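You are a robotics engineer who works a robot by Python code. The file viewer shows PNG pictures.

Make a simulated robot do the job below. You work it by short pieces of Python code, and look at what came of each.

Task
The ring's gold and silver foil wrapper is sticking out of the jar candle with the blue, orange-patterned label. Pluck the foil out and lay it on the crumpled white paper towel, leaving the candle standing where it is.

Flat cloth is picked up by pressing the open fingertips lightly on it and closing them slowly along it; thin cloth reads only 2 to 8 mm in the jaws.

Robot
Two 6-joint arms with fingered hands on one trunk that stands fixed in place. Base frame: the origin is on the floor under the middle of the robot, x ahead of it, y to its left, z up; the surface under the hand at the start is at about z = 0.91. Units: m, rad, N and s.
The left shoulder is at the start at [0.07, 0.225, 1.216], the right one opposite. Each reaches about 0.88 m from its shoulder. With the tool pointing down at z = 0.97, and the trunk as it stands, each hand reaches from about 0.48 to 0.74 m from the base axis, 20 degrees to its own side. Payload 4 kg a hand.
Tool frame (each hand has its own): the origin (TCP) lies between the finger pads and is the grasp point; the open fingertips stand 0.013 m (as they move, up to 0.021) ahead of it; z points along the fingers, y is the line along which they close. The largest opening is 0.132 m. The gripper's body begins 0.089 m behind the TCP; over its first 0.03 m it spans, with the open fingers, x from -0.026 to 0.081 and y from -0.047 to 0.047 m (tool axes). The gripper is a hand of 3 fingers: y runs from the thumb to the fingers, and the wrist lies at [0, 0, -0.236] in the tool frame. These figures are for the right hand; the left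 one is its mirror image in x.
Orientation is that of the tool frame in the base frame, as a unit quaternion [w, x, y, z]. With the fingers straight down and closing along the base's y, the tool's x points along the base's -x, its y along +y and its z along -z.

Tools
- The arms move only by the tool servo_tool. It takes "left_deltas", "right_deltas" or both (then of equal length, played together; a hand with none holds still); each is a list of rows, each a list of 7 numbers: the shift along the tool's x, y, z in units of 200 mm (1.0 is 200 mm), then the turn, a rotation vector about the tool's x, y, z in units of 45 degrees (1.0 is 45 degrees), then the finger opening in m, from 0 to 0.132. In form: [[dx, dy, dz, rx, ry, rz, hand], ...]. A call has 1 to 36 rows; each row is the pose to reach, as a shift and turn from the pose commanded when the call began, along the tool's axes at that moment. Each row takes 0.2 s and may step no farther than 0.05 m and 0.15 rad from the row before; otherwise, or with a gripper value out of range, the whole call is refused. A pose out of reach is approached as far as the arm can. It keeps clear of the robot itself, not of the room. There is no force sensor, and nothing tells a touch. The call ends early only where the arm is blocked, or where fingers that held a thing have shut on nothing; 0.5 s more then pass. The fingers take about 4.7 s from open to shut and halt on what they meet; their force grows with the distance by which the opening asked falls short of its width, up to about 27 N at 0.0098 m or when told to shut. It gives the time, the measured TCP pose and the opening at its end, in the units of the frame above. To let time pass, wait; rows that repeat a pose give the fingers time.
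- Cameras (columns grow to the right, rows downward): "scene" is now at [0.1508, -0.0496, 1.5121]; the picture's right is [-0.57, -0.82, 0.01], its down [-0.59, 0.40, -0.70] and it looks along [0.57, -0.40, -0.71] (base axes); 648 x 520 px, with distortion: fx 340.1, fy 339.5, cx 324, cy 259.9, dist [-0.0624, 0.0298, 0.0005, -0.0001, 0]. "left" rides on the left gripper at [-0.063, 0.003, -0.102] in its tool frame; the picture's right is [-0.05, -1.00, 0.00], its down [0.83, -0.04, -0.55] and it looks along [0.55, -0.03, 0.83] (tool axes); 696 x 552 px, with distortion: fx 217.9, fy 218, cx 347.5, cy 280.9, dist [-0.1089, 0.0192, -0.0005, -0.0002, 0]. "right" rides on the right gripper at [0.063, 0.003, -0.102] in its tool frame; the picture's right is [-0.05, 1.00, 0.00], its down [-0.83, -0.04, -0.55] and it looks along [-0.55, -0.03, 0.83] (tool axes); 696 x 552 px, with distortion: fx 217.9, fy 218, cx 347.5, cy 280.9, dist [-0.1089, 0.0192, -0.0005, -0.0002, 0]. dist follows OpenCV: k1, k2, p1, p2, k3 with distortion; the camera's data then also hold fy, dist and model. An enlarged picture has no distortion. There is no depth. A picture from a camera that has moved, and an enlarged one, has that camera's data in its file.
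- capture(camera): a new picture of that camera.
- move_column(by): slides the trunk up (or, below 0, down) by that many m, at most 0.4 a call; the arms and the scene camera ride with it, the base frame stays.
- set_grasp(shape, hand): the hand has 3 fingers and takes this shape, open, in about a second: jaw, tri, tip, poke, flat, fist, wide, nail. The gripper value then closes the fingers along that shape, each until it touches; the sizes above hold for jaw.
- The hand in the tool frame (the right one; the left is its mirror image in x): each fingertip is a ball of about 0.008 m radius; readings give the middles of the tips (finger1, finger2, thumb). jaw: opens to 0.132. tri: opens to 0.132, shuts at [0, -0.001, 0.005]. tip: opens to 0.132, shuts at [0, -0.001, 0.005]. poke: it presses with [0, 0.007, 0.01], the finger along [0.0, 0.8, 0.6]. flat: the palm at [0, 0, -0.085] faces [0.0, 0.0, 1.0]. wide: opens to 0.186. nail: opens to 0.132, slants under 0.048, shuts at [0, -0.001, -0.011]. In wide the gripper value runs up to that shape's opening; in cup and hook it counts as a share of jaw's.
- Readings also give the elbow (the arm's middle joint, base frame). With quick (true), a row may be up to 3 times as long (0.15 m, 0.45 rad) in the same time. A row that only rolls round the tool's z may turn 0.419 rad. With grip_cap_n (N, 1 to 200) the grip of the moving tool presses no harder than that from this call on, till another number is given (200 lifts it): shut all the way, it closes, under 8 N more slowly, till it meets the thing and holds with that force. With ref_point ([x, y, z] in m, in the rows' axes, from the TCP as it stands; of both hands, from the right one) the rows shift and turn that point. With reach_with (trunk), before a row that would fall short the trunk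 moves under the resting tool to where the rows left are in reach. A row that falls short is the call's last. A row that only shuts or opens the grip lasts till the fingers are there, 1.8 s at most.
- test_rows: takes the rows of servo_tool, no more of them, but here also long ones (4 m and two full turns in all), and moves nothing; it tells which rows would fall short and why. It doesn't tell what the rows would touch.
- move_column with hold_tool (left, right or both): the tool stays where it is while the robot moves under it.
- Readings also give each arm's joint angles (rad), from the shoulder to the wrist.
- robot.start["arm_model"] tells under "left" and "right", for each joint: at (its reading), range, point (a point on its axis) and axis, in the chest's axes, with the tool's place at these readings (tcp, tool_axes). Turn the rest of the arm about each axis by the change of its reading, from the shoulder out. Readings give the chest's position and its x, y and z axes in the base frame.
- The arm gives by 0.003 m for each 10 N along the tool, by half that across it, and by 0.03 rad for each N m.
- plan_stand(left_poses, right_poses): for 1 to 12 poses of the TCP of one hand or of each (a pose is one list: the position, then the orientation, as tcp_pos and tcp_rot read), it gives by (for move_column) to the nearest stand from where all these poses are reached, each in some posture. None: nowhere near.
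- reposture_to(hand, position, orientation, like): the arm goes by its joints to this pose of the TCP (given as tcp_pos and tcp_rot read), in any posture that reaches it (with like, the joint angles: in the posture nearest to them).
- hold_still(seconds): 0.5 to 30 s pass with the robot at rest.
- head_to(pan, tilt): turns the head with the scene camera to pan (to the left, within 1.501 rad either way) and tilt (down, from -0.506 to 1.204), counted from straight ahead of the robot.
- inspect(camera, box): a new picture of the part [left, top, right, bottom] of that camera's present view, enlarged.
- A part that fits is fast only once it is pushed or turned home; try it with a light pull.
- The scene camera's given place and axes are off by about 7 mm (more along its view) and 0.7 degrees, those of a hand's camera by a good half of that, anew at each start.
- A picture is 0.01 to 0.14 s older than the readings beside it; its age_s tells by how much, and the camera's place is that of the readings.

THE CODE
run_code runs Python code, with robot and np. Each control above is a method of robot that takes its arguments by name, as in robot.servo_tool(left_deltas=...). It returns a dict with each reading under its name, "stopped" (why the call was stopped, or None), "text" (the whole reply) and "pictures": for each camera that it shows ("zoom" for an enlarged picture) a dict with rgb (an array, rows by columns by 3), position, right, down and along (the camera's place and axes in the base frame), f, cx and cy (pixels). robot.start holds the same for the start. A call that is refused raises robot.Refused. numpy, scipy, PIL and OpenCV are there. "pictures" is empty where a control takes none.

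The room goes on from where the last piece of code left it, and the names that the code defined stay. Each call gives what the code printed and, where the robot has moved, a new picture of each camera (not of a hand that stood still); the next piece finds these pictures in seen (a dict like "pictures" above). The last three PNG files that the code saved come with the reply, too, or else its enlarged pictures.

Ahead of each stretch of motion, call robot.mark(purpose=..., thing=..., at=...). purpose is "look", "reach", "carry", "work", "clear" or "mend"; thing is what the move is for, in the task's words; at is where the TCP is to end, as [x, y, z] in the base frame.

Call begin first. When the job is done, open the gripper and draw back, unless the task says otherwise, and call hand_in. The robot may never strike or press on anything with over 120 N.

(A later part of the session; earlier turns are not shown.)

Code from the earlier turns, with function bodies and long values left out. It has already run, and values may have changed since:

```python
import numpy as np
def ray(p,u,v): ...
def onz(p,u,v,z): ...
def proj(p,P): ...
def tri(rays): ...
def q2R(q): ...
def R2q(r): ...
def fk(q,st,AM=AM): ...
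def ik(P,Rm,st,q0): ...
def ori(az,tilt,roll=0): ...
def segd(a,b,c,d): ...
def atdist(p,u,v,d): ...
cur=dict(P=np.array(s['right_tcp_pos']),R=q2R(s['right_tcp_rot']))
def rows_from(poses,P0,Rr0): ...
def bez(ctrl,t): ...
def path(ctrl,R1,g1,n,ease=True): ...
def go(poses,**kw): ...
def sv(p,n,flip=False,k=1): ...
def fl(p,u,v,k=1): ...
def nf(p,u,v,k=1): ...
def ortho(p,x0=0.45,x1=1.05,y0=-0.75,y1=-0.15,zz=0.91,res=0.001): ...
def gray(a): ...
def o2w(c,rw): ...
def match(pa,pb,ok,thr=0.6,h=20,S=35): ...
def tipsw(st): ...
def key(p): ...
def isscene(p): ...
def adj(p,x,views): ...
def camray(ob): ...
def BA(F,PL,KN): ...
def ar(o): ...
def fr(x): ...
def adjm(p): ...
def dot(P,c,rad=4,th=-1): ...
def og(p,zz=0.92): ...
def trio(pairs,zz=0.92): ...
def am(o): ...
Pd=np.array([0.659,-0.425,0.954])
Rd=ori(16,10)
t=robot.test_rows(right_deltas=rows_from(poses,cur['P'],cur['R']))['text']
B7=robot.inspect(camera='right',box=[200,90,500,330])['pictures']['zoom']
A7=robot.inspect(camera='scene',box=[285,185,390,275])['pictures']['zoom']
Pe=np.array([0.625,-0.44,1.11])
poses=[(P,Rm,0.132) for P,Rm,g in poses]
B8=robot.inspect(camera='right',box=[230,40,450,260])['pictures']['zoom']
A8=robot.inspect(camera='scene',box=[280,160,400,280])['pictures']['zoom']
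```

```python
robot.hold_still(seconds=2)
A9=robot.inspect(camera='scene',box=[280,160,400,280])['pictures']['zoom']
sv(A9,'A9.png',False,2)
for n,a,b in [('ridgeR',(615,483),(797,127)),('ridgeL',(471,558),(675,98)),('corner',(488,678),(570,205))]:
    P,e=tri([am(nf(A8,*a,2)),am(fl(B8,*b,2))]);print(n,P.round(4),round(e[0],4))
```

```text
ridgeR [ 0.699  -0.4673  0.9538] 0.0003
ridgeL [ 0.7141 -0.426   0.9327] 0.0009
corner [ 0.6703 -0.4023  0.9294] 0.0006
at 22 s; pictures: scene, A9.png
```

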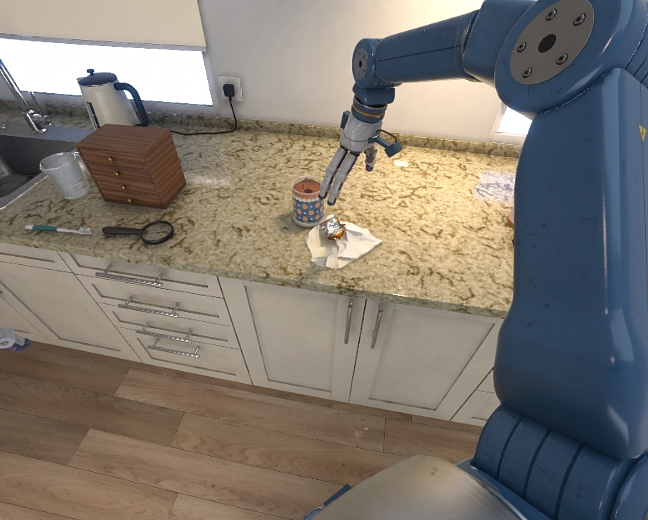

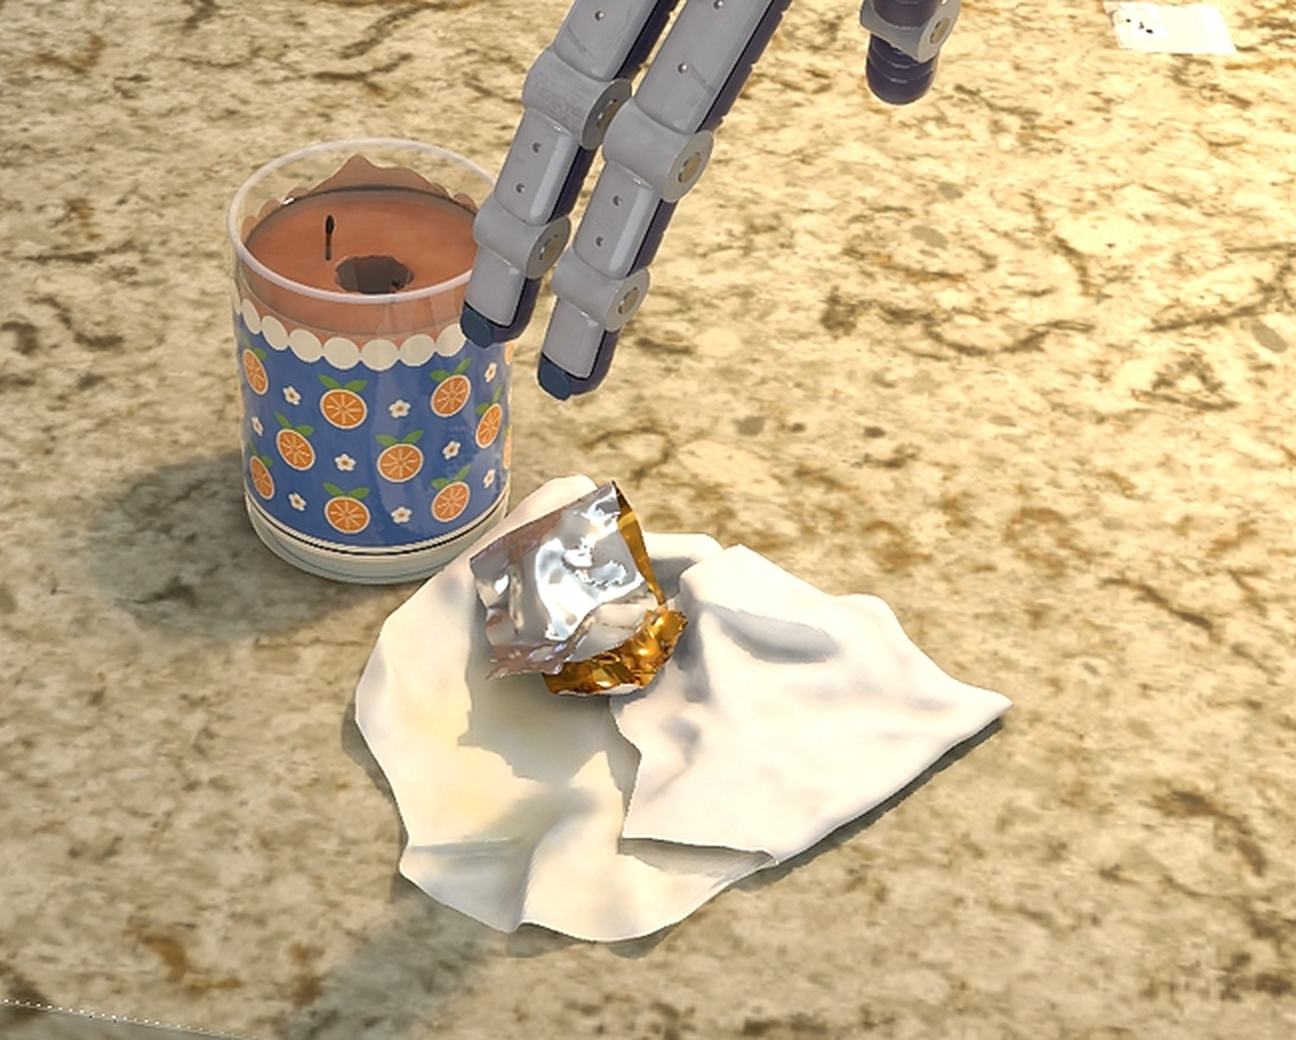

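Request:
hand_in()

```text
Handed in.
```

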